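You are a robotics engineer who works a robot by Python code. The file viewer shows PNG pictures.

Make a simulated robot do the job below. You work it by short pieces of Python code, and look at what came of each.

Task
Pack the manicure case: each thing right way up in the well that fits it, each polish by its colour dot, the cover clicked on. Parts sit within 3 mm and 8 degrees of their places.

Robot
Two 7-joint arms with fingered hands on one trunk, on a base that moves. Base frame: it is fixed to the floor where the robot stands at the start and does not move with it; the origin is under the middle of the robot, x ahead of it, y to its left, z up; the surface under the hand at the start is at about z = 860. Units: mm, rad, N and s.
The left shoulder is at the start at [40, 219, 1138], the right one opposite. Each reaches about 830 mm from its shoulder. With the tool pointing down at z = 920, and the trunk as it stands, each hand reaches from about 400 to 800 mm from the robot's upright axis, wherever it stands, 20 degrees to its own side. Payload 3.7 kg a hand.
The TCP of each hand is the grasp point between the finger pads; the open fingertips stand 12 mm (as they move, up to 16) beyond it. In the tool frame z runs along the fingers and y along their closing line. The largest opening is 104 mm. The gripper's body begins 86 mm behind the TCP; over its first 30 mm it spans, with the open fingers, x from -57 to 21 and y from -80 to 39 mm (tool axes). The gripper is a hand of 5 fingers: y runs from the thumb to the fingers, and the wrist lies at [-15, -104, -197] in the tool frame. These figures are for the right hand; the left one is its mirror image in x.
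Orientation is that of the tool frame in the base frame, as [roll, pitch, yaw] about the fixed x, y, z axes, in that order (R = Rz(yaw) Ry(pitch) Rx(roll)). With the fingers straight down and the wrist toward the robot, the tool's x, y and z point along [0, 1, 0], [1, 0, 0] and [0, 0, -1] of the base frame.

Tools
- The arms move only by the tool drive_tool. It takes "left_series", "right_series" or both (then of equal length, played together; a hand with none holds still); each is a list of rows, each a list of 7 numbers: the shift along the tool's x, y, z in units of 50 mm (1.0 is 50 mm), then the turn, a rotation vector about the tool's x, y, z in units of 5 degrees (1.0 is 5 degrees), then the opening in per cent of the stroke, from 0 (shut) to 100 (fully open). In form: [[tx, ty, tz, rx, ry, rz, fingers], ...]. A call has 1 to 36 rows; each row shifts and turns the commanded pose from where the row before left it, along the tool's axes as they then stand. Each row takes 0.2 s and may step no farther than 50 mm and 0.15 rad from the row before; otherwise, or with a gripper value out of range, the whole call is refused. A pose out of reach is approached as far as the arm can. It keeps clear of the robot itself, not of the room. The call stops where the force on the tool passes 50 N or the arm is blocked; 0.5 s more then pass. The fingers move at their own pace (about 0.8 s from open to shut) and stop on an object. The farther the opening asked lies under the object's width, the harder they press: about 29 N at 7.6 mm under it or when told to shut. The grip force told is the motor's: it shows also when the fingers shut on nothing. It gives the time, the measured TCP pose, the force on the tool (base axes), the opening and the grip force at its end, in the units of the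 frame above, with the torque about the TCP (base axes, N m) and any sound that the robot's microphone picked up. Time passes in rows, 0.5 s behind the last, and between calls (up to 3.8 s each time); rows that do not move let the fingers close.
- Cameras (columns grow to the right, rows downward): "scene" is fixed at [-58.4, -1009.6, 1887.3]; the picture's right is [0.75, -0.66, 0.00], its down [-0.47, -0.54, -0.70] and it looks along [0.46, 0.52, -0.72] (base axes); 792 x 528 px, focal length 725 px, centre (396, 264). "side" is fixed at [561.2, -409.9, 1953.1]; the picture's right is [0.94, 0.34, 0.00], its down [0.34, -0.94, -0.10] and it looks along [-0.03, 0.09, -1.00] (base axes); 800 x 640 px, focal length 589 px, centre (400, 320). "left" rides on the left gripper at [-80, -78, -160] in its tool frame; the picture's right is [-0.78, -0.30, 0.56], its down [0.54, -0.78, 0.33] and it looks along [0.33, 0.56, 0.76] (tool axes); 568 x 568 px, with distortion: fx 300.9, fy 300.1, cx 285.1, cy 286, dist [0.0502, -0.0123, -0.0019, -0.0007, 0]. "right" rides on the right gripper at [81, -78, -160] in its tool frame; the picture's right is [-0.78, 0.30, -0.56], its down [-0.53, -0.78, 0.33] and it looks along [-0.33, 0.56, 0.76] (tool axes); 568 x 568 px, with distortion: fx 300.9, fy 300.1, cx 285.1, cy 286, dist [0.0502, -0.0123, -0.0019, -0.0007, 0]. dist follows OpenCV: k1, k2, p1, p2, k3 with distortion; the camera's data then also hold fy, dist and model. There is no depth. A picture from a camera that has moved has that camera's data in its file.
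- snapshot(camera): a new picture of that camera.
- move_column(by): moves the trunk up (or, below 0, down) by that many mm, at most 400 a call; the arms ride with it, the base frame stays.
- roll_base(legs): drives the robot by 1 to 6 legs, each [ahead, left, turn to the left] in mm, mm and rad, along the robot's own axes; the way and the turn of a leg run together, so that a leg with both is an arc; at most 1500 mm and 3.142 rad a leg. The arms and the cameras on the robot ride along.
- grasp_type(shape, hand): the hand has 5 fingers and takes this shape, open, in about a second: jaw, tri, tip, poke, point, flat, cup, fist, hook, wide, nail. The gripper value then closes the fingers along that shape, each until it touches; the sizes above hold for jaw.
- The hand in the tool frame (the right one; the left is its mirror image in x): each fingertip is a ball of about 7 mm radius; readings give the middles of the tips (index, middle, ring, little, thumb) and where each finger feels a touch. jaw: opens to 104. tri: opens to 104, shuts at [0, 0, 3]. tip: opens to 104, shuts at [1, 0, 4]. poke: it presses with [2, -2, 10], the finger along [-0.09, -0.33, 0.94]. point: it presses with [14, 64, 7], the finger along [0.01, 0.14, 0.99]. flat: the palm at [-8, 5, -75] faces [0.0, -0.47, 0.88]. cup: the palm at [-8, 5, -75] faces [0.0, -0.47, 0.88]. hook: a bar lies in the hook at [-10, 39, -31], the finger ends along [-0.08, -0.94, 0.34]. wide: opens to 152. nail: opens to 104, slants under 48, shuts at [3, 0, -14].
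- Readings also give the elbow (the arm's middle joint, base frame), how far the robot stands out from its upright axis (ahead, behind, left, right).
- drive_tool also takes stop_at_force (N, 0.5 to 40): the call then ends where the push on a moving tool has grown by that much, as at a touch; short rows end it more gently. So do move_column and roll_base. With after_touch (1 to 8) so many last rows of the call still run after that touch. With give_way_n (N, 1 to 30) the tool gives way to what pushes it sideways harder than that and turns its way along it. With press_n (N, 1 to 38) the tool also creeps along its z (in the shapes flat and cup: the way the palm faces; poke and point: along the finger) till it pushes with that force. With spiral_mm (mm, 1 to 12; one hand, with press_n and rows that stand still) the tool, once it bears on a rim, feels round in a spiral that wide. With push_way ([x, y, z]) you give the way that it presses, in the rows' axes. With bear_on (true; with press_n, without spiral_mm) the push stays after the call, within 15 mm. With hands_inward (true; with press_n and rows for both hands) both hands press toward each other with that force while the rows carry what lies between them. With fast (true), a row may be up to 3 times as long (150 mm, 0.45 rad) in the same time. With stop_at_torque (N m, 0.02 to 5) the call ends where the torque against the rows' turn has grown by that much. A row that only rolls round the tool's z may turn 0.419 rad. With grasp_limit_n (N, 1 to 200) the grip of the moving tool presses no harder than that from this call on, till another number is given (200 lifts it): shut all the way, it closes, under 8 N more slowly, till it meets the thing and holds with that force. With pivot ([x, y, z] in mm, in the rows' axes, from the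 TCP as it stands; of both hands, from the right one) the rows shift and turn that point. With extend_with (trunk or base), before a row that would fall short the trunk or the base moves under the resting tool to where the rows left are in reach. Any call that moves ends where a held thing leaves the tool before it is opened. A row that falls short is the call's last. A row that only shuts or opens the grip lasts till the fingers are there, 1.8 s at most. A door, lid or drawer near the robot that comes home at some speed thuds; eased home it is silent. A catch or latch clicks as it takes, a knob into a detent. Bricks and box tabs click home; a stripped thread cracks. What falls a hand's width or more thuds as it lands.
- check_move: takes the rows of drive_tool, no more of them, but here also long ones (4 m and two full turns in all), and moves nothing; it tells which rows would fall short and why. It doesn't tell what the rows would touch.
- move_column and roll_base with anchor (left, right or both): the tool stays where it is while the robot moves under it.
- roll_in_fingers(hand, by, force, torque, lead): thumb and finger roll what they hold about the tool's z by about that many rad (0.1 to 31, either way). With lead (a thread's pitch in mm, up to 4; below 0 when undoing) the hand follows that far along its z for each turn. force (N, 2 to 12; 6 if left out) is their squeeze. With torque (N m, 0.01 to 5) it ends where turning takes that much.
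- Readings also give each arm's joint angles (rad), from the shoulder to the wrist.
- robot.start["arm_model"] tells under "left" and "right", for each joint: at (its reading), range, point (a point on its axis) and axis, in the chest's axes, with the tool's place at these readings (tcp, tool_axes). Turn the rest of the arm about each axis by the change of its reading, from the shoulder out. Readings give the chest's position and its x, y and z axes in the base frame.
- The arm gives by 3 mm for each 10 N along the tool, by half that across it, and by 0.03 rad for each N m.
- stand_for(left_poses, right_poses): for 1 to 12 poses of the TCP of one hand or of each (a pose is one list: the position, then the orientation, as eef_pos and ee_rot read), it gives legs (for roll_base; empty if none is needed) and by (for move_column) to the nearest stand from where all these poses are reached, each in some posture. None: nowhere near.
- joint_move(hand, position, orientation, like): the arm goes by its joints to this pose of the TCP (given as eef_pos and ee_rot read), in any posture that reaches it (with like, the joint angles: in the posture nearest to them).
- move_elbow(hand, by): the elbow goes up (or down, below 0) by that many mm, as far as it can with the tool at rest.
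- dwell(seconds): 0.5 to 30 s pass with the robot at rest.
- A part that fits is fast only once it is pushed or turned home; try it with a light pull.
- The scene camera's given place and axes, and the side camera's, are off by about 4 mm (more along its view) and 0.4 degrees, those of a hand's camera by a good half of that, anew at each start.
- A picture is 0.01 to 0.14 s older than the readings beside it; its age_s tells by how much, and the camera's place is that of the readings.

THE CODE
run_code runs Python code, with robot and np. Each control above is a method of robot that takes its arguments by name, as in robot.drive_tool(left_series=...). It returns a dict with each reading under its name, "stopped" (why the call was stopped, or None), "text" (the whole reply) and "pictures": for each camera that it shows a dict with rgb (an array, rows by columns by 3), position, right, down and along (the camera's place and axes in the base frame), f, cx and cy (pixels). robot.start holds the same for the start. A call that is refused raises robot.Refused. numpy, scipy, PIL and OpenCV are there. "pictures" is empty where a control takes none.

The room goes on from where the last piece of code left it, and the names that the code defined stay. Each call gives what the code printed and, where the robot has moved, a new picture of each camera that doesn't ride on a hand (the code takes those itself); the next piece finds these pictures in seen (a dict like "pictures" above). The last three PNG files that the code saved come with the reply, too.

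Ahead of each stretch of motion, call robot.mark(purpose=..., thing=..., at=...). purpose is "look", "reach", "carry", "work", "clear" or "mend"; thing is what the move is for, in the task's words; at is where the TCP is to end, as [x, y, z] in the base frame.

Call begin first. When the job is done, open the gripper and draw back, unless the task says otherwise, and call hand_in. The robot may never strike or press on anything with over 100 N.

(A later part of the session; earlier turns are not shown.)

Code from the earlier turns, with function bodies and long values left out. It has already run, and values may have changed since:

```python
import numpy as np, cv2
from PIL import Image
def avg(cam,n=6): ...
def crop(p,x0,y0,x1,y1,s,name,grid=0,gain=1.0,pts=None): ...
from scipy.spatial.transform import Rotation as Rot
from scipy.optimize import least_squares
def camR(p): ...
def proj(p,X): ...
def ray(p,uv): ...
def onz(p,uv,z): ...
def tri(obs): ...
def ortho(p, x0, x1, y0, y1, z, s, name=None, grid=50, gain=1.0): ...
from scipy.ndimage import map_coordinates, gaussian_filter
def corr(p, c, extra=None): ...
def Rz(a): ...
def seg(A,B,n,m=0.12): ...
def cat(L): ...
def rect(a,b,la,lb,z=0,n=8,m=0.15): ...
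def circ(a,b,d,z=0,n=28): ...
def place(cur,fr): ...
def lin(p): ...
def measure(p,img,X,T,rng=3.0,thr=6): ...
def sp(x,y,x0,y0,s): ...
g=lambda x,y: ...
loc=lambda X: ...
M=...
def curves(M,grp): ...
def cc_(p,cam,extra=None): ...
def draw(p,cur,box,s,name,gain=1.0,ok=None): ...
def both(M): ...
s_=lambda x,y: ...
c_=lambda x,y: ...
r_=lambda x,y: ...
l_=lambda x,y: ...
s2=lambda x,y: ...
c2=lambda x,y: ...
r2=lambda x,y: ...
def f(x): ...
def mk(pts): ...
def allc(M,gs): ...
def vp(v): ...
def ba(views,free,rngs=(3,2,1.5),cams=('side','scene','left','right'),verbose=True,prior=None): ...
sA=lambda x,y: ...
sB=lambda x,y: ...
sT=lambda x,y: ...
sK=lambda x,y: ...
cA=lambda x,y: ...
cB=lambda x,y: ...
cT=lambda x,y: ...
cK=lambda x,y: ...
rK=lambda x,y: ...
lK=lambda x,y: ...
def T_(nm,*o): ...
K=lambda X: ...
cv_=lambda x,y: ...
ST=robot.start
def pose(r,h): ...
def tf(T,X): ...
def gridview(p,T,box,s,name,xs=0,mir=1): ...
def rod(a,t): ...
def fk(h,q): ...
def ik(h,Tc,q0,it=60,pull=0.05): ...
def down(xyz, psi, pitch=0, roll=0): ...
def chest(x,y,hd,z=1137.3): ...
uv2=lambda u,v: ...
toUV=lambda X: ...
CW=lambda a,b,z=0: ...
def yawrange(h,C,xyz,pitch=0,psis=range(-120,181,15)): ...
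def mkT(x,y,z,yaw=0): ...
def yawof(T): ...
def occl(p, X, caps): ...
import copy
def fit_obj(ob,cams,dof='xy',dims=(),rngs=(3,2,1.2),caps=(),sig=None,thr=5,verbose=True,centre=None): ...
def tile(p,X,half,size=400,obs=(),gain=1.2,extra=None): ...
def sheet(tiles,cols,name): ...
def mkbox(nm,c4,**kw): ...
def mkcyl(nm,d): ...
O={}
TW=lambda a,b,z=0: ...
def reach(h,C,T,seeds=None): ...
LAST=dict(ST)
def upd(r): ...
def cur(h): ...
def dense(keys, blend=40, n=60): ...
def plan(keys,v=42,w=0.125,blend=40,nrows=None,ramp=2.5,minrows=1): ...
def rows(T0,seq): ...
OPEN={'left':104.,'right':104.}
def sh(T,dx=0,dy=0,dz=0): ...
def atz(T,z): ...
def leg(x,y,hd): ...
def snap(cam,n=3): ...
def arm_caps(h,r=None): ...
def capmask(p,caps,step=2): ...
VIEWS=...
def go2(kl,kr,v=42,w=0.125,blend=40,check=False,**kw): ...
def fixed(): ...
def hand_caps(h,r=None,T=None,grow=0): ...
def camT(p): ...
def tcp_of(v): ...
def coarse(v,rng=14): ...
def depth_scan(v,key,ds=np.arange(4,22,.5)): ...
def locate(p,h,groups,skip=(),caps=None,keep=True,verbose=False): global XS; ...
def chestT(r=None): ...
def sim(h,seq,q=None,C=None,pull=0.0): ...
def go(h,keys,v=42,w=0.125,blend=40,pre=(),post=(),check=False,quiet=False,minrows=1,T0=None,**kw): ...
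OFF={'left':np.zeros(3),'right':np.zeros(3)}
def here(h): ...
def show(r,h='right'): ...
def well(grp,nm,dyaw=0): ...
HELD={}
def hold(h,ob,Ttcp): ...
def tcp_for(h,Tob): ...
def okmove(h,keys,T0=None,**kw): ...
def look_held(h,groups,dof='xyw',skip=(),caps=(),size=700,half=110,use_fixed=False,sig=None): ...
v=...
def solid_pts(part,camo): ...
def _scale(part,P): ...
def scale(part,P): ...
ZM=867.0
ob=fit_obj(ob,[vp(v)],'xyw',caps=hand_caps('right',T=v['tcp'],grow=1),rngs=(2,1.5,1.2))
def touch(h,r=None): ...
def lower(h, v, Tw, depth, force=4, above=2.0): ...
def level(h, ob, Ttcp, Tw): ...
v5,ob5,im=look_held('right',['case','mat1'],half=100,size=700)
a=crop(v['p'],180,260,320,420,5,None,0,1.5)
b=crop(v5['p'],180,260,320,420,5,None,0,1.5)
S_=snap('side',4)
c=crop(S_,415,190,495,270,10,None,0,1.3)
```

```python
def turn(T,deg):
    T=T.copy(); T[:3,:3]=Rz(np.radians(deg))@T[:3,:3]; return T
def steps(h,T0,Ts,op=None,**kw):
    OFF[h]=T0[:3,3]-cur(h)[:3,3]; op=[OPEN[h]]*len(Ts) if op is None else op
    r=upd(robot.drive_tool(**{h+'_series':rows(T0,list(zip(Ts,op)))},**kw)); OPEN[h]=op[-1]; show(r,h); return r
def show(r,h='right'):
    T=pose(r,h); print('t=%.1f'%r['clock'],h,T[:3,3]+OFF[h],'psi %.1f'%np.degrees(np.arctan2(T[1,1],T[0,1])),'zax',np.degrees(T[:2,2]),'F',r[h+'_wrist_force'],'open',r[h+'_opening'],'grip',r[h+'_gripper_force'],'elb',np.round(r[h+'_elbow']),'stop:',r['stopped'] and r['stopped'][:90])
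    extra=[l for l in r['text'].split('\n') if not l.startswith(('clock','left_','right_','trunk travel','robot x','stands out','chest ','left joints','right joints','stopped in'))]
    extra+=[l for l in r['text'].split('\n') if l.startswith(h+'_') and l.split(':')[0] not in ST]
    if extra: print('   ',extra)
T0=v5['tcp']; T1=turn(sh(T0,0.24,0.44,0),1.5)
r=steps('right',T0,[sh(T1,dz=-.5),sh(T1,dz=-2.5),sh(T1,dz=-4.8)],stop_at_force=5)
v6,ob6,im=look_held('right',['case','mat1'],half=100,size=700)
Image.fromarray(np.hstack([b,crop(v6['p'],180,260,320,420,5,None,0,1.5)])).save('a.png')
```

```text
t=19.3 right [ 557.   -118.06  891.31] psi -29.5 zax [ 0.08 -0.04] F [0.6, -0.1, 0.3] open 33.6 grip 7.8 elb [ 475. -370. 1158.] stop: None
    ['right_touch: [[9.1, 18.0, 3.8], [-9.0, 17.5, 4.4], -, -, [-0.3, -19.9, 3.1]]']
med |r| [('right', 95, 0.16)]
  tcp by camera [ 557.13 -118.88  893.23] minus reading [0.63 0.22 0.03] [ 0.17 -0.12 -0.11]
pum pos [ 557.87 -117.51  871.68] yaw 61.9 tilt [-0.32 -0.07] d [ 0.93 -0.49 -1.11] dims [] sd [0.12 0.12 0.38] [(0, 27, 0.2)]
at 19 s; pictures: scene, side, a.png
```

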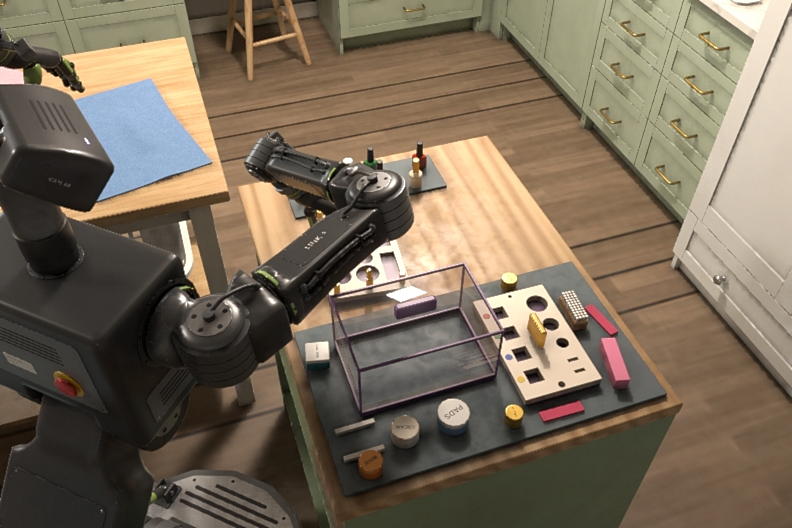

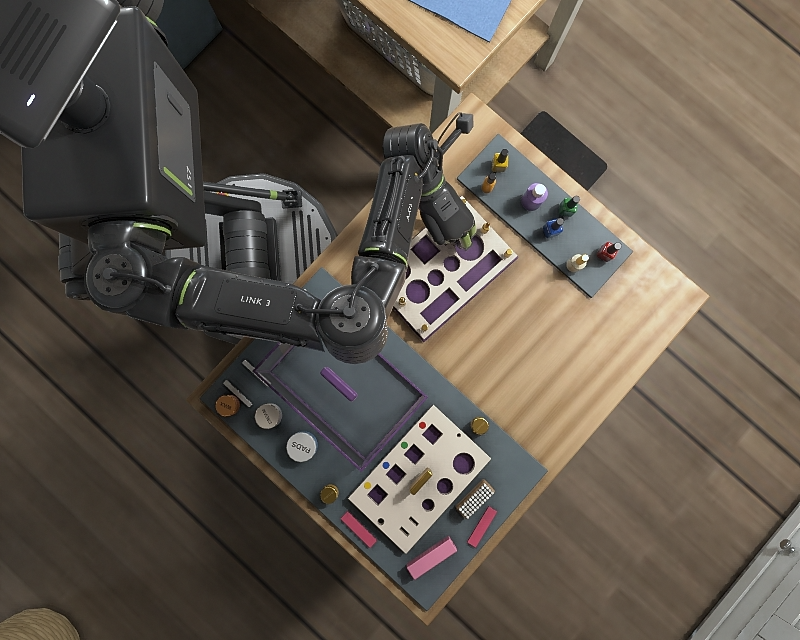

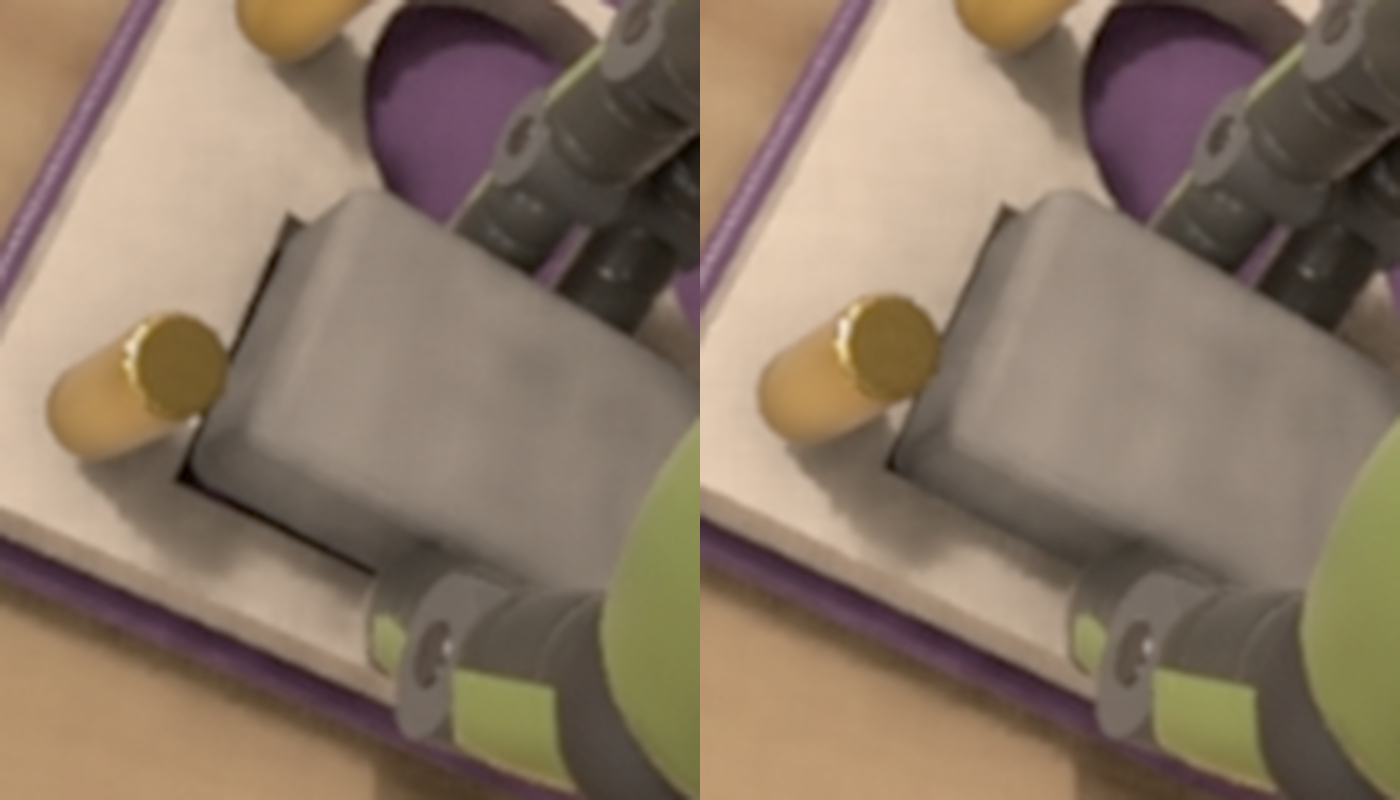

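```python
def edge_obs(p,img,cur_,rng,mask,skip=()):
    Xs=[];qs=[];ns=[]
    for k,(X,T) in cur_.items():
        if k in skip: continue
        fr=((X-p['position'])@p['along'])>40; c=(X-p['position'])@camR(p).T; fr&=(np.hypot(c[:,0],c[:,1])<1.4*c[:,2])
        if fr.sum()<3: continue
        X,T=X[fr],T[fr]; q,n,ok=measure(p,img,X,T,rng); q=np.nan_to_num(q)
        uv=np.clip(np.round(q).astype(int),0,[img.shape[1]-1,img.shape[0]-1]); ok&=mask[uv[:,1],uv[:,0]]
        if k.startswith(('case','tray')) and k.split('.')[1] not in('dr','dg','db','dy'):
            f=lambda u:np.stack([map_coordinates(img[...,c],[u[:,1],u[:,0]],order=1,mode='nearest') for c in range(3)],-1)
            a,b=f(q+2*n),f(q-2*n); hi=np.where((a.sum(1)>b.sum(1))[:,None],a,b); ok&=(hi.min(1)>60)&(hi[:,2]>0.62*hi[:,0])&(hi[:,1]>hi[:,2])
        Xs.append(X[ok]);qs.append(q[ok]);ns.append(n[ok])
    return np.concatenate(Xs),np.concatenate(qs),np.concatenate(ns)
def dense_curves(gs):
    out={}
    for grp in gs:
        for k,v_ in M.items():
            if not k.startswith(grp+'.'): continue
            if k.endswith('.out'): c=rect(0,0,v_[0],v_[1],n=50,m=0.02)
            elif len(v_)==4: c=rect(*v_,n=12,m=0.12)
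            else: c=circ(*v_,n=40 if v_[2]>20 else 14)
            out[k]=place(c,M[grp])
    return out
def with_tcp(p,h,Tr,T):
    q=cc_(p,h); Cm=T@np.linalg.inv(Tr)@camT(q); q['position']=Cm[:3,3]; q['right'],q['down'],q['along']=Cm[:3,:3].T; return q
def locate(p,h,groups,skip=(),caps=None,keep=True,sg=(2.5,2.5,.7,.12,.12,.12),verbose=True):
    Tr=cur(h); mask=capmask(cc_(p,h),hand_caps(h,grow=3)+list(caps or []),4); img=lin(p); cur_=dense_curves(groups)
    def mk(x):
        T=Tr.copy(); T[:3,3]+=x[:3]; T[:3,:3]=Rot.from_rotvec(np.radians(x[3:])).as_matrix()@Tr[:3,:3]; return T
    best=None
    for st in ([*OFF[h][:2],0],[0,0,0]):
        x=np.r_[st,0,0,0.]
        for rng in (6,3,2,1.5):
            X,q,n=edge_obs(with_tcp(p,h,Tr,mk(x)),img,cur_,rng,mask,skip)
            def res(x,raw=False):
                r=((proj(with_tcp(p,h,Tr,mk(x)),X)-q)*n).sum(1)
                if raw: return r
                r=r/max(.3,rng/6); return np.r_[np.sign(r)*np.sqrt(np.log1p(r*r))*.4,x/np.array(sg)]
            x=least_squares(res,x,max_nfev=20).x
        r=res(x,True); sc=(np.abs(r)<.4).sum()
        if best is None or sc>best[0]: best=(sc,x,len(r),np.median(np.abs(r)))
    sc,x,N,md=best; T=mk(x); pc=with_tcp(p,h,Tr,T); p0=cc_(p,h)
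    ex=np.r_[camR(p)@(pc['position']-p0['position']),np.degrees(Rot.from_matrix(camR(p0)@camR(pc).T).as_rotvec())]
    v=dict(p=p,cam=h,g=list(groups),x=ex,skip=list(skip),mask=mask,r=dict(LAST),tcp=T,pc=pc,case=M['case'].copy(),tray=M['tray'].copy())
    if keep: VIEWS.append(v)
    if verbose: print('  located: %d/%d pts, med %.2f px; tcp'%(sc,N,md),T[:3,3],'d',x)
    OFF[h]=x[:3].copy()
    return v
T0=here('right'); T0[2,3]=cur('right')[2,3]
robot.mark(purpose='clear',thing='pumice stone',at=list(T0[:3,3]+[0,0,70]))
r=steps('right',T0,[sh(T0,dz=-1.5),sh(T0,dz=-1.5)],op=[0,50]); OFF['right'][2]=0
Sc,Cc=fixed(); O['buf']['T'][2,3]=ZM; O['buf']['parts']=[dict(k='box',d=[89.6,24.2],z=[0,24.])]
O['buf']=fit_obj(O['buf'],[Sc,Cc],'xyw',[(0,'z',1)])
Tb=down([*O['buf']['T'][:2,3],890],yawof(O['buf']['T'])-90); T0=here('right')
keys=[(atz(T0,975),50),(down([740,-330,990],-28),46),(atz(Tb,985),42),(atz(Tb,922),42)]
seq=go('right',keys,check=1,blend=[45,120,40])
robot.mark(purpose='reach',thing='buffer block',at=list(Tb[:3,3]))
r=go('right',keys,blend=[45,120,40])
vb=locate(snap('right'),'right',['tray','mat2','table'])
ob=fit_obj(O['buf'],[vb['pc']],'xyw',caps=hand_caps('right',T=vb['tcp'],grow=1))
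S_=cc_(snap('side',4),'side')
sheet([tile(vb['pc'],ob['T'][:3,3],120,600,[ob,O['fA']]),tile(S_,CW(60,46),35,600,gain=1.1)],2,'a.png')
```

```text
t=20.9 right [ 556.5  -116.86  892.5 ] psi -29.5 zax [-0.03  0.02] F [-0.1, -0.7, -0.2] open 49.8 grip 0.1 elb [ 480. -365. 1159.] stop: None
buf pos [ 723.43 -690.85  867.  ] yaw 52.9 tilt [0. 0.] d [-0.6   0.69 -0.  ] dims [23.78] sd [0.16 0.15 0.17] [(0, 90, 0.16), (1, 88, 0.18)]
21 rows; elbow z [1162 1175 1194 1201 1201 1200 1198 1195 1192 1189 1186 1181 1176 1171 1165 1160 1156 1152 1147 1144 1143] err 0.0 margin [1.03 0.76 0.64 0.85 1.64 0.2  0.77] end elbow [ 340.34 -672.19 1143.47]
t=26.3 right [ 725.1  -691.56  921.2 ] psi -36.9 zax [-0.16  0.12] F [-0.3, -0.6, 0.1] open 41.8 grip 0.0 elb [ 342. -675. 1141.] stop: None
    rows 21 err [ 1.67 -0.71 -0.8 ] [0.12 0.16 0.13]
  located: 173/245 pts, med 0.14 px; tcp [ 725.8  -696.02  920.82] d [ 1.2  -3.42 -0.38 -0.03  0.03 -0.02]
buf pos [ 722.99 -691.77  867.  ] yaw 53.0 tilt [0. 0.] d [-0.44 -0.92  0.11] dims [] sd [0.08 0.09 0.19] [(0, 57, 0.22)]
at 26 s; pictures: scene, side, a.png
```

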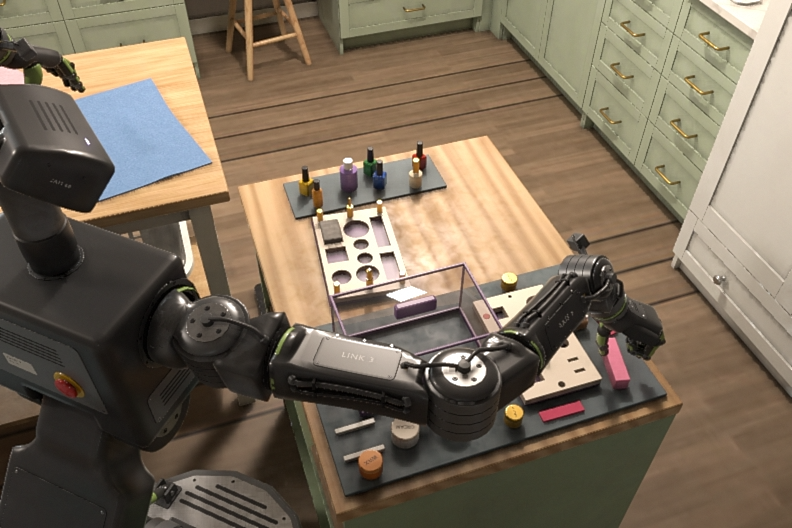

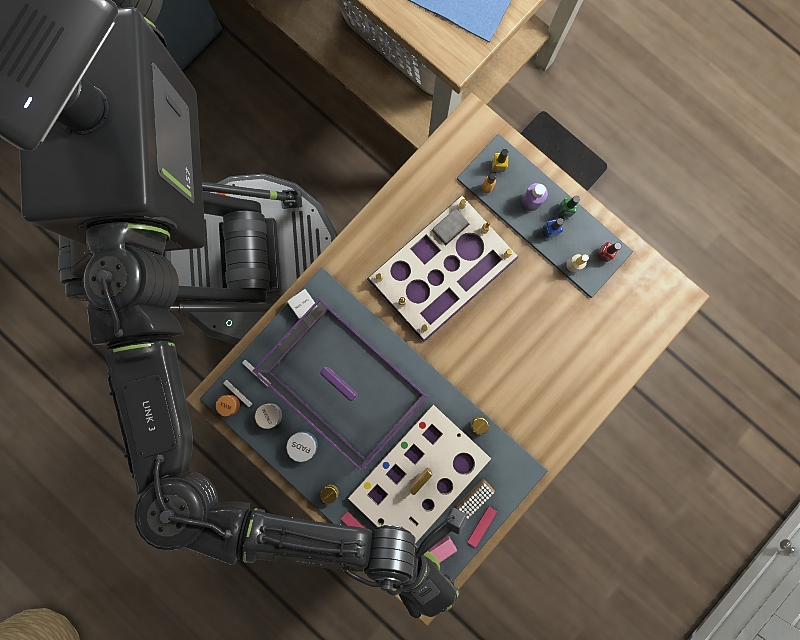

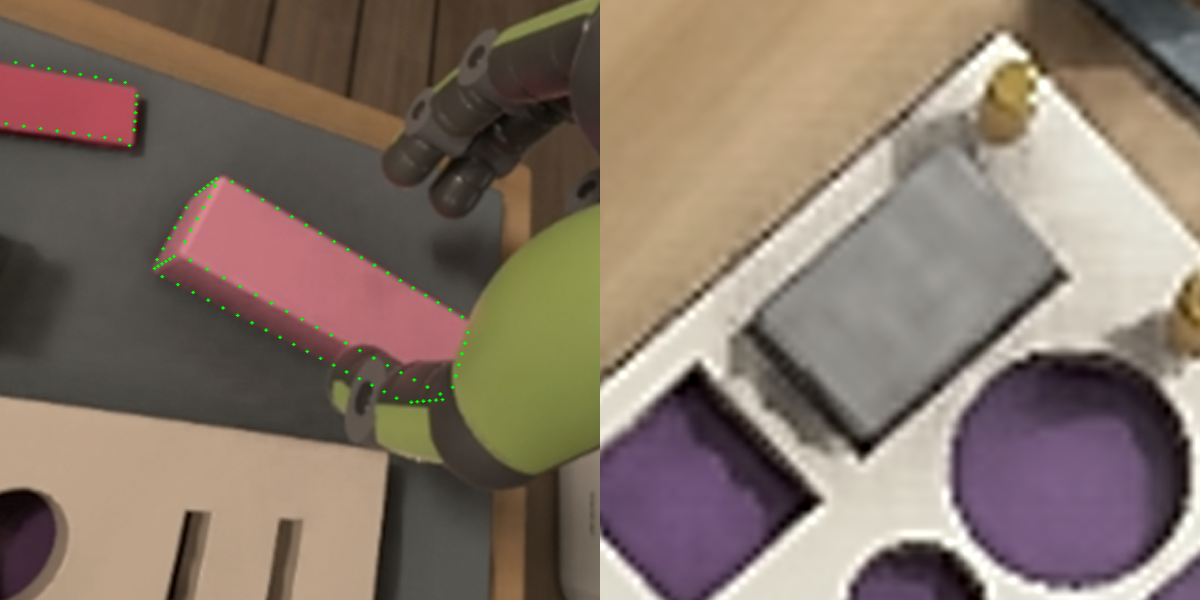

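```python
def body_caps(ob):
    pa=ob['parts'][0]; L=max(pa['d'][0]-pa['d'][-1],0)/2; z1=max(q['z'][1] for q in ob['parts']); rr=max(pa['d'][-1],pa['z'][1]-pa['z'][0])*.72; zc=(pa['z'][0]+pa['z'][1])/2
    c=[(tf(ob['T'],[-L,0,zc]),tf(ob['T'],[L,0,zc]),rr)]
    if z1>pa['z'][1]: c.append((tf(ob['T'],[0,0,zc]),tf(ob['T'],[0,0,z1]),10))
    return c
PLACED={}
def placed_caps(): return [c for o_ in PLACED.values() for c in body_caps(o_)]
def dofs(ob): return 'xy' if ob['parts'][0]['k']=='cyl' else 'xyw'
def grab(h,v,ob,Tp,op,groups,force=8,v_=25,caps=()):
    r=go(h,[(Tp,op)],v=v_,T0=v['tcp'],post=[0],grasp_limit_n=force)
    v2=locate(snap(h),h,groups,caps=body_caps(ob)+list(caps))
    o2=fit_obj(ob,[v2['pc']],dofs(ob),caps=hand_caps(h,T=v2['tcp'],grow=1)); hold(h,o2,v2['tcp'])
    return v2,o2
def look_held(h,groups,dof=None,skip=(),caps=(),size=600,half=100,sig=None,dz=10):
    p=snap(h); H=HELD[h]; ob=copy.deepcopy(H['ob']); ob['T']=here(h)@H['G']
    v=locate(p,h,groups,skip,caps=body_caps(ob)+placed_caps()+list(caps))
    ob['T']=v['tcp']@H['G']; ob=fit_obj(ob,[v['pc']],dof or dofs(ob),caps=hand_caps(h,T=v['tcp'],grow=1),sig=sig,centre=v['tcp'][:3,3])
    X=np.concatenate([c[0] for c in allc(M,groups[:1]).values()])
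    return v,ob,tile(v['pc'],ob['T'][:3,3]+[0,0,dz],half,size,[ob],extra=X,gain=1.35)
def offw(ob,Tw):
    D=np.linalg.inv(Tw)@ob['T']; print('  off the well (a,b,z)',D[:3,3],'yaw %.1f'%yawof(D),'tilt',np.degrees(D[:2,2]))
PLACED['pum']=dict(O['pum'],T=sh(well('case','pum'),dz=-11))
ob=fit_obj(dict(ob,parts=[dict(k='box',d=[89.6,24.2],z=[0,24.],r=[1.],inner=0)]),[vb['pc'],Sc,Cc],'xyw',[(0,'z',1),(0,'r',0)]); ob=fit_obj(ob,[vb['pc']],'xyw',caps=hand_caps('right',T=vb['tcp'],grow=1))
Tb=down([*ob['T'][:2,3],889.7],yawof(ob['T'])-90)
v2,o2=grab('right',vb,ob,Tb,38,['tray','mat2','table']); im1=tile(v2['pc'],o2['T'][:3,3]+[0,0,10],100,600,[o2],gain=1.35)
Tw=well('case','buf'); Th=tcp_for('right',sh(Tw,dz=10)); T0=v2['tcp']
keys=[(atz(T0,980),0),(down([750,-380,985],-30),0),(atz(Th,975),0),(Th,0)]
seq=go('right',keys,T0=T0,check=1,blend=[45,120,40])
if 15<LAST['right_opening']<28:
    robot.mark(purpose='carry',thing='buffer block',at=list(Th[:3,3]-[0,0,20]))
    r=go('right',keys,T0=T0,blend=[45,120,40])
    v,ob,im=look_held('right',['case','mat1']); offw(ob,Tw); sheet([im1,im],2,'a.png')
```

```text
buf pos [ 722.98 -691.31  867.  ] yaw 53.0 tilt [0. 0.] d [-0.01  0.45 -0.08] dims [25.58  1.47] sd [0.07 0.11 0.12] [(0, 47, 0.06), (1, 62, 0.11), (2, 61, 0.12)]
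buf pos [ 722.97 -691.38  867.  ] yaw 52.9 tilt [0. 0.] d [-0.01 -0.06 -0.05] dims [] sd [0.08 0.09 0.18] [(0, 41, 0.07)]
t=28.8 right [ 721.9  -690.92  891.62] psi -37.1 zax [ 0.08 -0.14] F [-0.1, -0.1, 0.5] open 21.9 grip 8.2 elb [ 342. -678. 1141.] stop: None
    ['right_touch: [[8.7, 10.6, 3.8], [-8.9, 11.5, 2.7], -, -, [0.2, -15.2, 2.9]]']
    rows 5 err [-1.06  0.46  1.92] [-0.14 -0.08  0.04]
  located: 154/224 pts, med 0.13 px; tcp [ 720.61 -690.09  890.93] d [-0.09 -2.59 -1.07 -0.01  0.03 -0.04]
buf pos [ 721.82 -691.27  867.  ] yaw 48.9 tilt [0. 0.] d [-1.15  0.11 -3.97] dims [] sd [0.21 0.21 0.47] [(0, 12, 0.64)]
  in hand [-0.18  1.62 23.94]
19 rows; elbow z [1138 1140 1145 1150 1153 1157 1162 1166 1171 1174 1177 1179 1182 1183 1185 1185 1172 1161 1157] err 0.0 margin [1.11 0.96 0.69 0.92 1.76 0.32 1.08] end elbow [ 478.4  -429.96 1157.5 ]
t=32.2 right [ 701.51 -296.69  978.03] psi -27.7 zax [ 0.13 -0.07] F [-0.3, 0.4, 0.5] open 3.5 grip 0.1 elb [ 459. -516. 1179.] stop: stopped in row 15 (right hand): the held thing left the tool; the commanded pose is now th
    ['heard: thud']
    rows 19 err [  69.19 -121.62   64.89] [ 0.07 -0.05 -3.22]
  located: 116/127 pts, med 0.16 px; tcp [ 701.3  -292.65  979.35] d [-0.3   1.45  0.25  0.02 -0.04 -0.04]
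buf pos [ 702.63 -293.58  955.42] yaw 59.5 tilt [-0.09 -0.09] d [-0.11 -0.03  1.15] dims [] sd [0.25 0.27 0.87] [(0, 5, 0.02)]
  off the well (a,b,z) [ -70.69 -116.53   76.21] yaw -2.1 tilt [-0.12  0.04]
at 32 s; pictures: scene, side, a.png
```

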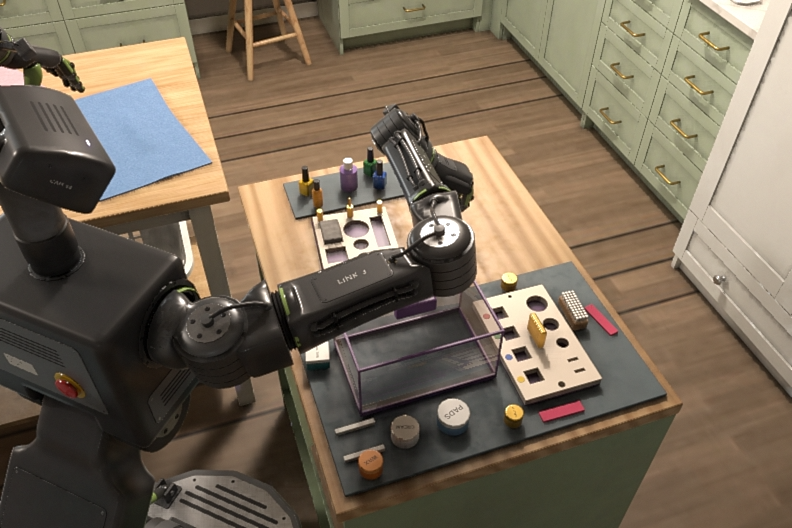

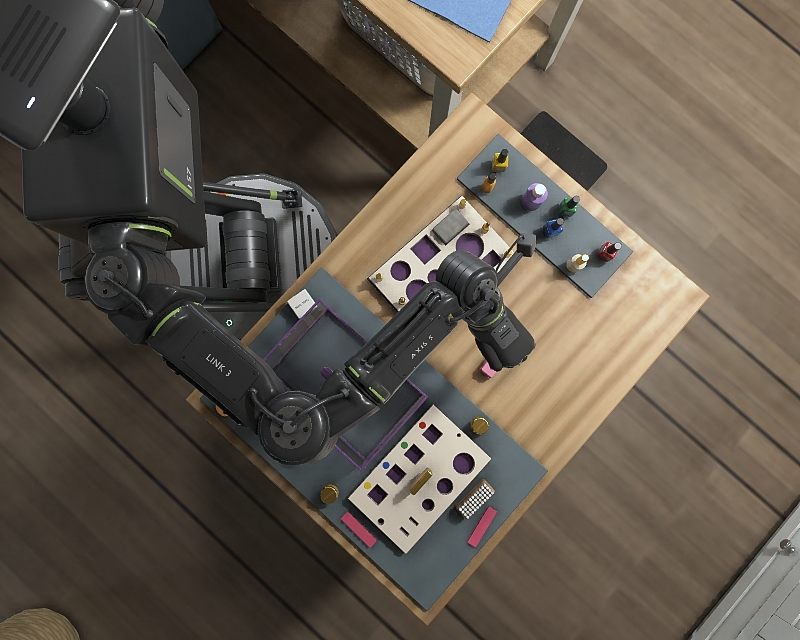

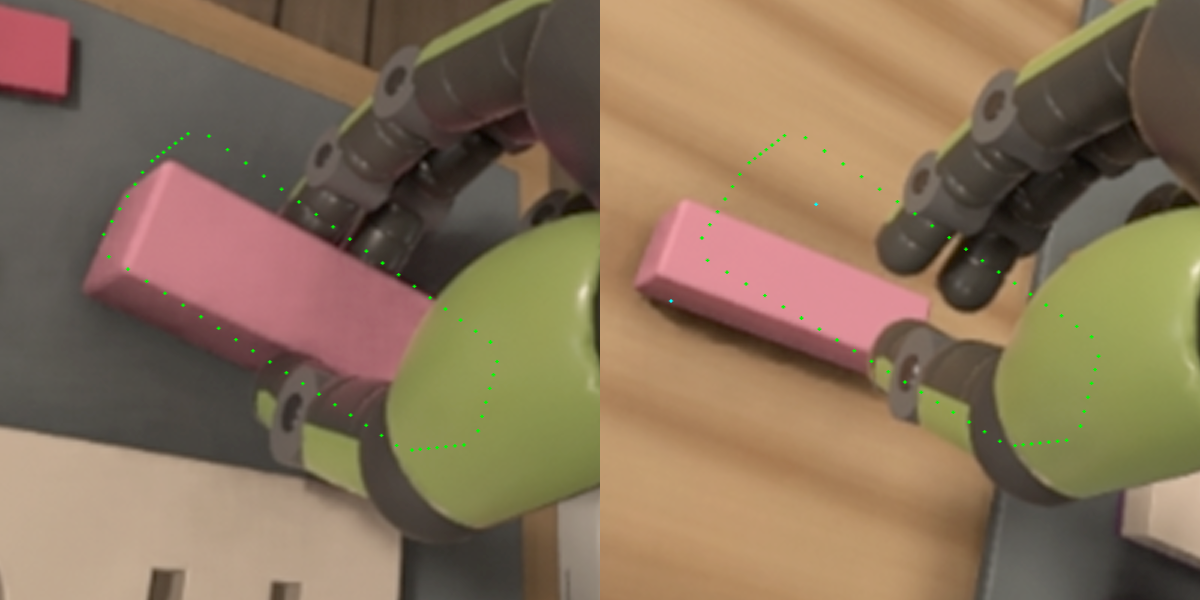

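```python
HELD.pop('right',None)
pc=v['pc']; c=proj(pc,ob['T'][:3,3]+[0,0,10]); x0,y0=int(c[0]-100),int(c[1]-100)
ZT=860.2
g=lambda x,y,z: onz(pc,sp(x-600,y,x0,y0,3),z)
c4=np.array([g(685,200,ZT+24),g(930,299,ZT+24),g(906,372,ZT+24),g(658,275,ZT+24)]); print(c4)
e=c4[0]-c4[1]; b0=dict(name='buf',T=mkT(*((c4[0]+c4[3])/2-e/np.linalg.norm(e)*44.8)[:2],ZT,np.degrees(np.arctan2(e[1],e[0]))),parts=[dict(k='box',d=[89.6,24.2],z=[0,24.5],r=[1.4],inner=0)])
S_=cc_(snap('side',4),'side'); C_=cc_(snap('scene',4),'scene')
b1=fit_obj(b0,[pc,S_],'xyw',[(0,'z',1),(0,'d',1)],caps=arm_caps('right'),rngs=(4,3,1.5))
sheet([tile(pc,b1['T'][:3,3]+[0,0,10],65,600,[b1]),tile(S_,b1['T'][:3,3]+[0,0,10],45,600,[b1]),tile(C_,b1['T'][:3,3]+[0,0,10],45,600,[b1])],3,'a.png')
print(LAST['right_fingertips'])
```

```text
[[ 748.18 -271.88  884.2 ]
 [ 718.8  -355.26  884.2 ]
 [ 695.4  -343.35  884.2 ]
 [ 725.65 -264.12  884.2 ]]
buf pos [ 723.81 -307.92  860.2 ] yaw 71.2 tilt [0. 0.] d [1.79 2.33 0.63] dims [23.65 22.45] sd [1.74 0.6  2.83] [(1, 15, 0.06)]
[[8.6, 7.7, 3.6], [-9.1, 6.4, 3.9], [-25.4, -6.5, -55.6], [-36.4, -8.4, -62.5], [0.3, -11.6, 2.8]]
at 32 s; pictures: a.png
```

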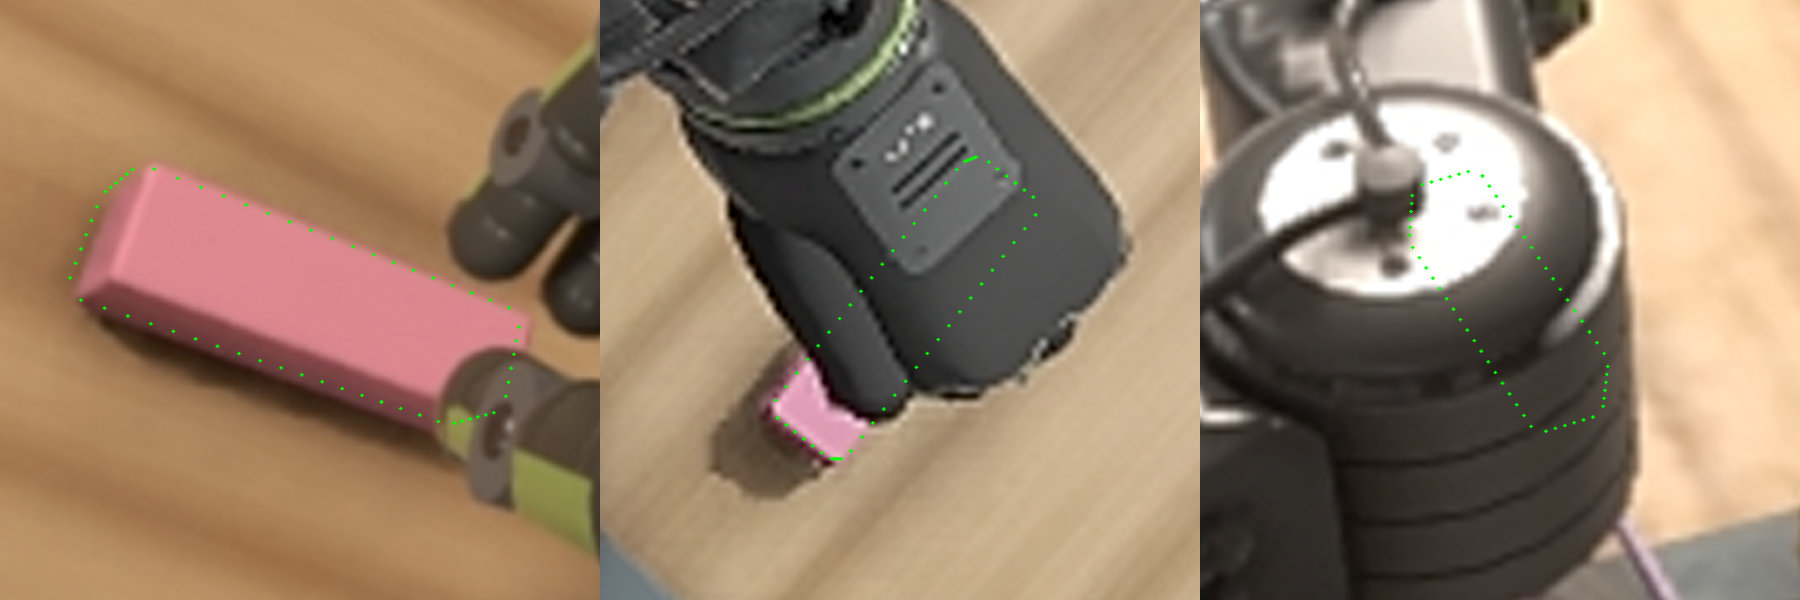

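```python
b0['parts'][0]['inner']=1; b0['parts'][0].pop('r')
b1=fit_obj(b0,[pc],'xyw',[(0,'z',1),(0,'d',1),(0,'d',0)],caps=hand_caps('right',T=v['tcp'],grow=1),rngs=(4,3,1.5))
b2=fit_obj(dict(O['buf'],parts=[dict(k='box',d=[89.6,24.2],z=[0,24.5])]),[vb['pc'],Sc,Cc],'xyw',[(0,'z',1),(0,'d',1),(0,'d',0)],caps=hand_caps('right',vb['r'],T=vb['tcp'],grow=1)[:0],rngs=(3,2,1.5))
Tb=down([*b1['T'][:2,3],ZT+16+3.6],yawof(b1['T'])-90)
robot.mark(purpose='mend',thing='buffer block',at=list(Tb[:3,3]))
r=go('right',[(atz(Tb,945),44),(atz(Tb,912),44)],T0=v['tcp'],v=35)
vb2=locate(snap('right'),'right',['case','mat2','table'],caps=body_caps(b1)+placed_caps())
b3=fit_obj(b1,[vb2['pc']],'xyw',[(0,'z',1),(0,'d',1)],caps=hand_caps('right',T=vb2['tcp'],grow=1),rngs=(4,3,1.5))
sheet([tile(pc,b1['T'][:3,3]+[0,0,10],65,600,[b1]),tile(vb2['pc'],b3['T'][:3,3]+[0,0,10],90,600,[b3])],2,'a.png')
```

```text
buf pos [ 722.32 -310.06  860.2 ] yaw 70.3 tilt [0. 0.] d [ 0.3   0.2  -0.26] dims [23.46 24.2  89.69] sd [0.64 1.75 0.16] [(0, 70, 0.07)]
buf pos [ 723.39 -691.46  867.  ] yaw 53.0 tilt [0. 0.] d [-0.04 -0.61  0.12] dims [22.98 24.53 88.79] sd [0.08 0.12 0.11] [(0, 76, 0.17), (1, 91, 0.17), (2, 89, 0.12)]
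t=34.2 right [ 722.8  -308.75  912.65] psi -19.8 zax [ 0.14 -0.05] F [1.0, -0.3, 0.0] open 42.5 grip 0.0 elb [ 454. -535. 1152.] stop: None
    rows 5 err [0.48 1.31 0.65] [-0.05 -0.14 -0.14]
  located: 43/44 pts, med 0.05 px; tcp [ 723.36 -310.76  912.56] d [ 0.26 -0.56  0.16  0.01 -0.02  0.  ]
buf pos [ 722.28 -310.94  860.2 ] yaw 70.5 tilt [0. 0.] d [-0.04 -0.89  0.19] dims [23.58 24.21] sd [0.13 0.13 0.16] [(0, 62, 0.14)]
at 34 s; pictures: scene, side, a.png
```

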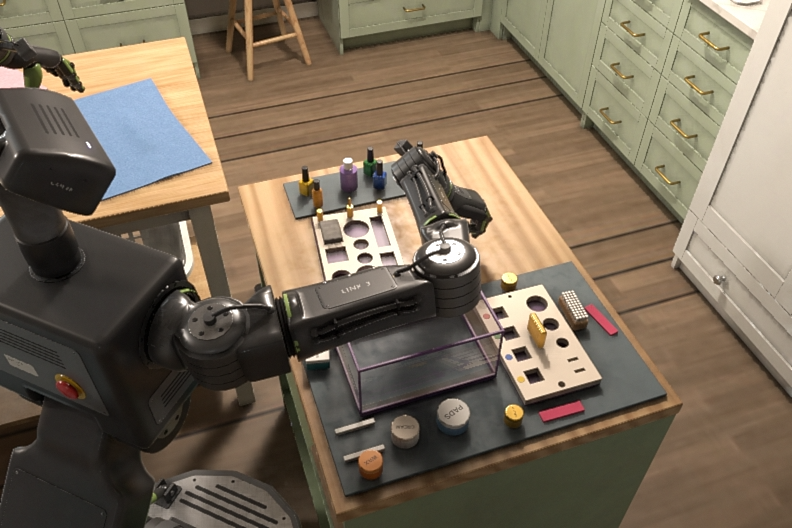

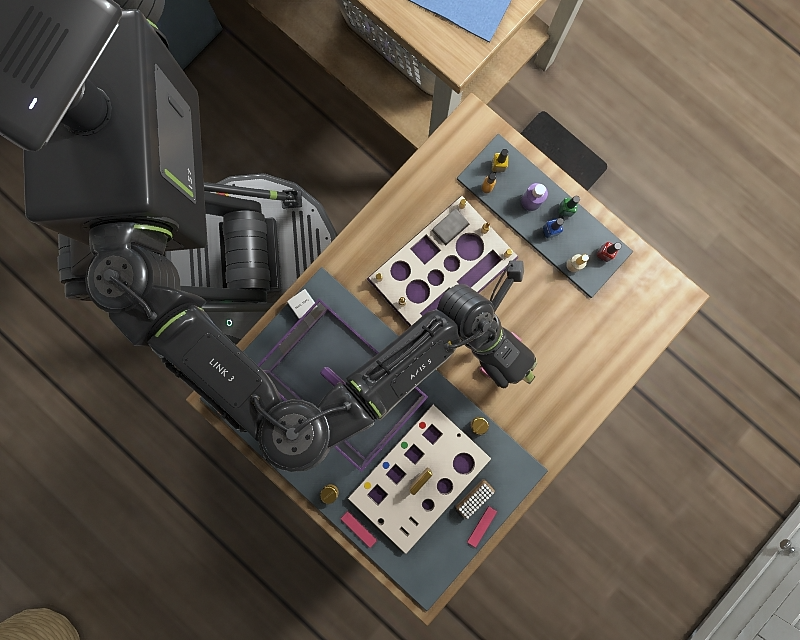

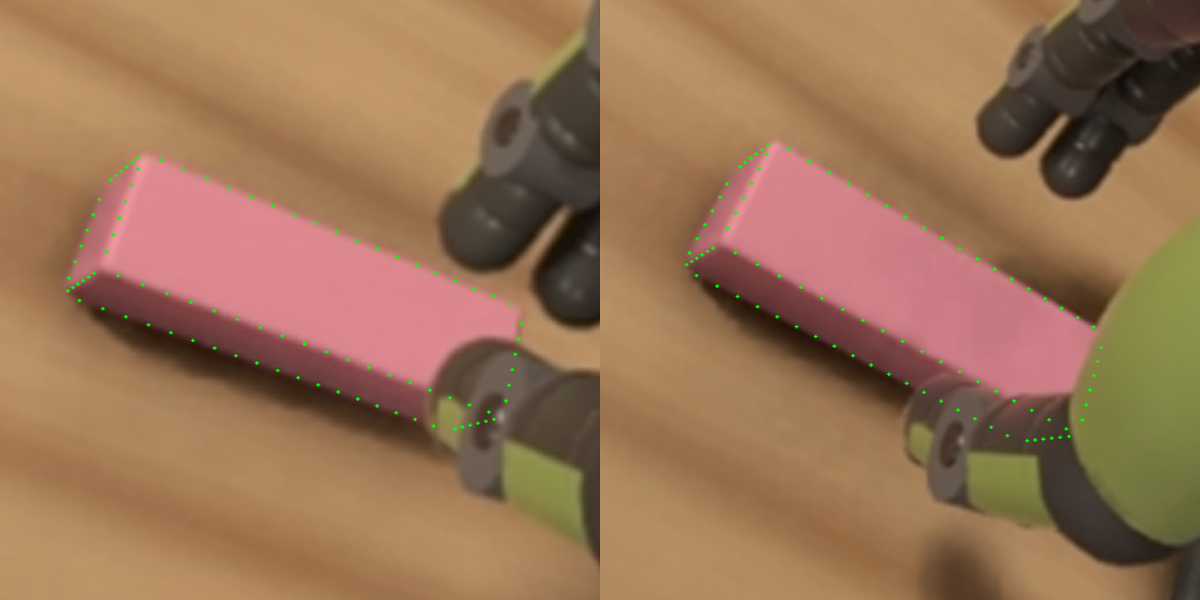

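```python
def fit_multi(ob,cams,dof,caps,shifts,**kw):
    best=None
    for s_ in shifts:
        o=copy.deepcopy(ob); o['T'][:3,3]+=s_
        try: o=fit_obj(o,cams,dof,caps=caps,rngs=(5,3,2,1.2),verbose=False,**kw)
        except ValueError: continue
        r=np.concatenate([((proj(cams[ci],tf(o['T'],scale(o['parts'][pi],P)))-q)*n).sum(1) for ci,pi,P,q,n in o['obs']]); sc=(np.abs(r)<.45).sum()
        if best is None or sc>best[0]: best=(sc,o,len(r),np.median(np.abs(r)))
    sc,o,N,md=best; print('  %s: %d/%d med %.2f'%(o['name'],sc,N,md),'pos',o['T'][:3,3],'yaw %.1f'%yawof(o['T']),'moved',o['T'][:3,3]-ob['T'][:3,3],'%.1f deg'%yawof(o['T']@np.linalg.inv(ob['T'])),'tilt',np.degrees(o['T'][:2,2]))
    return o
def grab(h,v,ob,Tp,op,groups,force=12,v_=25,caps=(),size=600,half=100):
    r=go(h,[(Tp,op)],v=v_,T0=v['tcp'],post=[0],grasp_limit_n=force)
    v2=locate(snap(h),h,groups,caps=body_caps(ob)+list(caps)); y=v2['tcp'][:3,1]
    o2=fit_multi(ob,[v2['pc']],dofs(ob),hand_caps(h,T=v2['tcp'],grow=1),[0*y,2*y,-2*y]); hold(h,o2,v2['tcp'])
    ts=[t for t in (r.get(h+'_touch') or []) if t is not None]
    if ts: print('  touches above the bottom:',[round(float((tf(v2['tcp'],t)-o2['T'][:3,3])[2]),1) for t in ts])
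    return v2,o2,tile(v2['pc'],o2['T'][:3,3]+[0,0,10],half,size,[o2],gain=1.35)
def grip_pose(ob,psi,ztip,dy=1.2,dx=0):
    T=down([*ob['T'][:2,3],ob['T'][2,3]+ztip+3.5],psi); T[:3,3]+=T[:3,1]*dy+T[:3,0]*dx; return T
b3['parts'][0]['z'][1]=23.6
Tb=grip_pose(b3,yawof(b3['T'])-90,15.3)
v2,o2,im1=grab('right',vb2,b3,Tb,38,['case','mat2','table'],caps=placed_caps()); sheet([im1],1,'a.png')
```

```text
t=36.3 right [ 722.56 -312.76  878.36] psi -19.4 zax [-0.12 -0.08] F [0.0, 0.2, -1.1] open 22.0 grip 12.2 elb [ 458. -533. 1136.] stop: None
    ['right_touch: [[8.3, 10.9, 4.5], [-9.1, 13.1, 3.7], -, -, [0.1, -12.8, 3.3]]']
    rows 5 err [-0.85 -1.42 -0.64] [-0.08  0.12  0.07]
  located: 27/34 pts, med 0.11 px; tcp [ 722.47 -314.15  877.98] d [ 0.17 -1.95 -0.22  0.    0.04 -0.01]
  buf: 45/55 med 0.17 pos [ 722.42 -311.27  860.2 ] yaw 70.9 moved [ 0.15 -0.33  0.  ] 0.4 deg tilt [0. 0.]
  in hand [ 2.74 -0.96 17.78]
  touches above the bottom: [13.2, 14.1, 14.5]
at 36 s; pictures: scene, side, a.png
```

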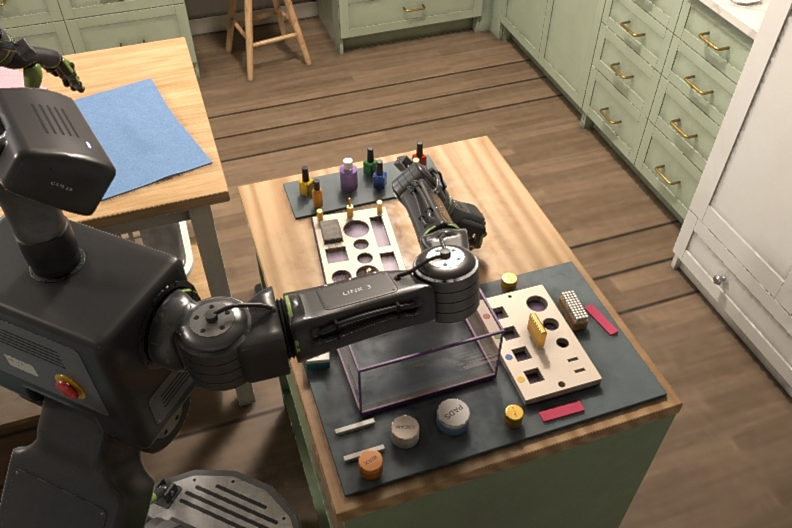

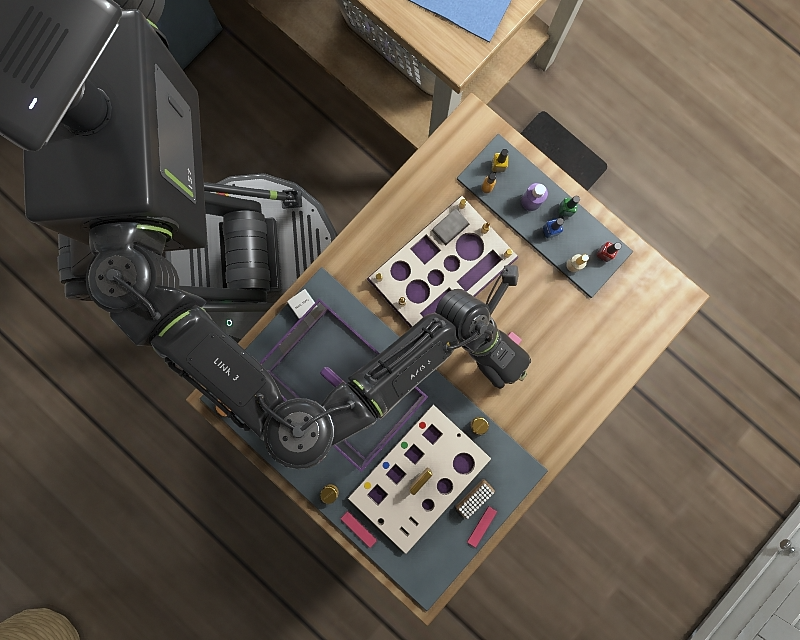

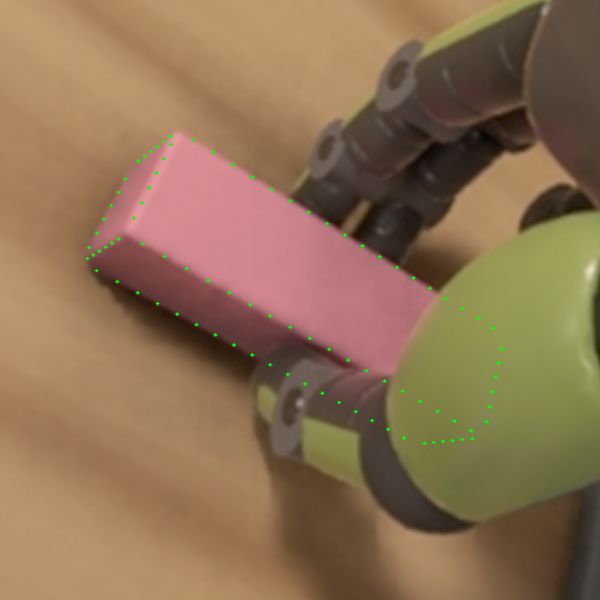

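```python
Tw=well('case','buf'); Th=tcp_for('right',sh(Tw,dz=8)); T0=v2['tcp']
keys=[(atz(T0,955),0),(atz(Th,955),0),(Th,0)]
robot.mark(purpose='carry',thing='buffer block',at=list(Th[:3,3]-[0,0,14]))
r=go('right',keys,T0=T0,blend=[35,25],v=36)
def look_held(h,groups,dof=None,skip=(),caps=(),size=600,half=100,sig=None,dz=10):
    p=snap(h); H=HELD[h]; ob=copy.deepcopy(H['ob']); ob['T']=here(h)@H['G']
    v=locate(p,h,groups,skip,caps=body_caps(ob)+placed_caps()+list(caps))
    ob['T']=v['tcp']@H['G']; y=v['tcp'][:3,1]; ob=fit_multi(ob,[v['pc']],dof or dofs(ob),hand_caps(h,T=v['tcp'],grow=1),[0*y,1.5*y,-1.5*y],sig=sig,centre=v['tcp'][:3,3])
    X=np.concatenate([c[0] for c in allc(M,groups[:1]).values()])
    return v,ob,tile(v['pc'],ob['T'][:3,3]+[0,0,dz],half,size,[ob],extra=X,gain=1.35)
v,ob,im=look_held('right',['case','mat1'],size=800); offw(ob,Tw); sheet([im],1,'a.png')
```

```text
t=39.3 right [ 634.47 -182.95  905.18] psi -28.7 zax [-0.33  0.18] F [-1.2, -0.5, -0.1] open 20.5 grip 12.4 elb [ 480. -429. 1151.] stop: None
    ['right_touch: [[7.7, 11.8, 4.2], [-7.5, 10.4, 4.2], -, -, [0.1, -12.9, 2.9]]']
    rows 10 err [ 1.13 -4.14  0.19] [0.23 0.16 0.07]
  located: 251/326 pts, med 0.21 px; tcp [ 634.81 -179.76  904.67] d [ 0.51  1.24 -0.73  0.05  0.09  0.05]
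  buf: 33/55 med 0.34 pos [ 634.43 -176.87  886.91] yaw 61.5 moved [-0.73 -0.04  0.  ] -0.2 deg tilt [ 0.24 -0.28]
  off the well (a,b,z) [-0.48 -1.02  7.69] yaw -0.1 tilt [-0.13 -0.35]
at 39 s; pictures: scene, side, a.png
```

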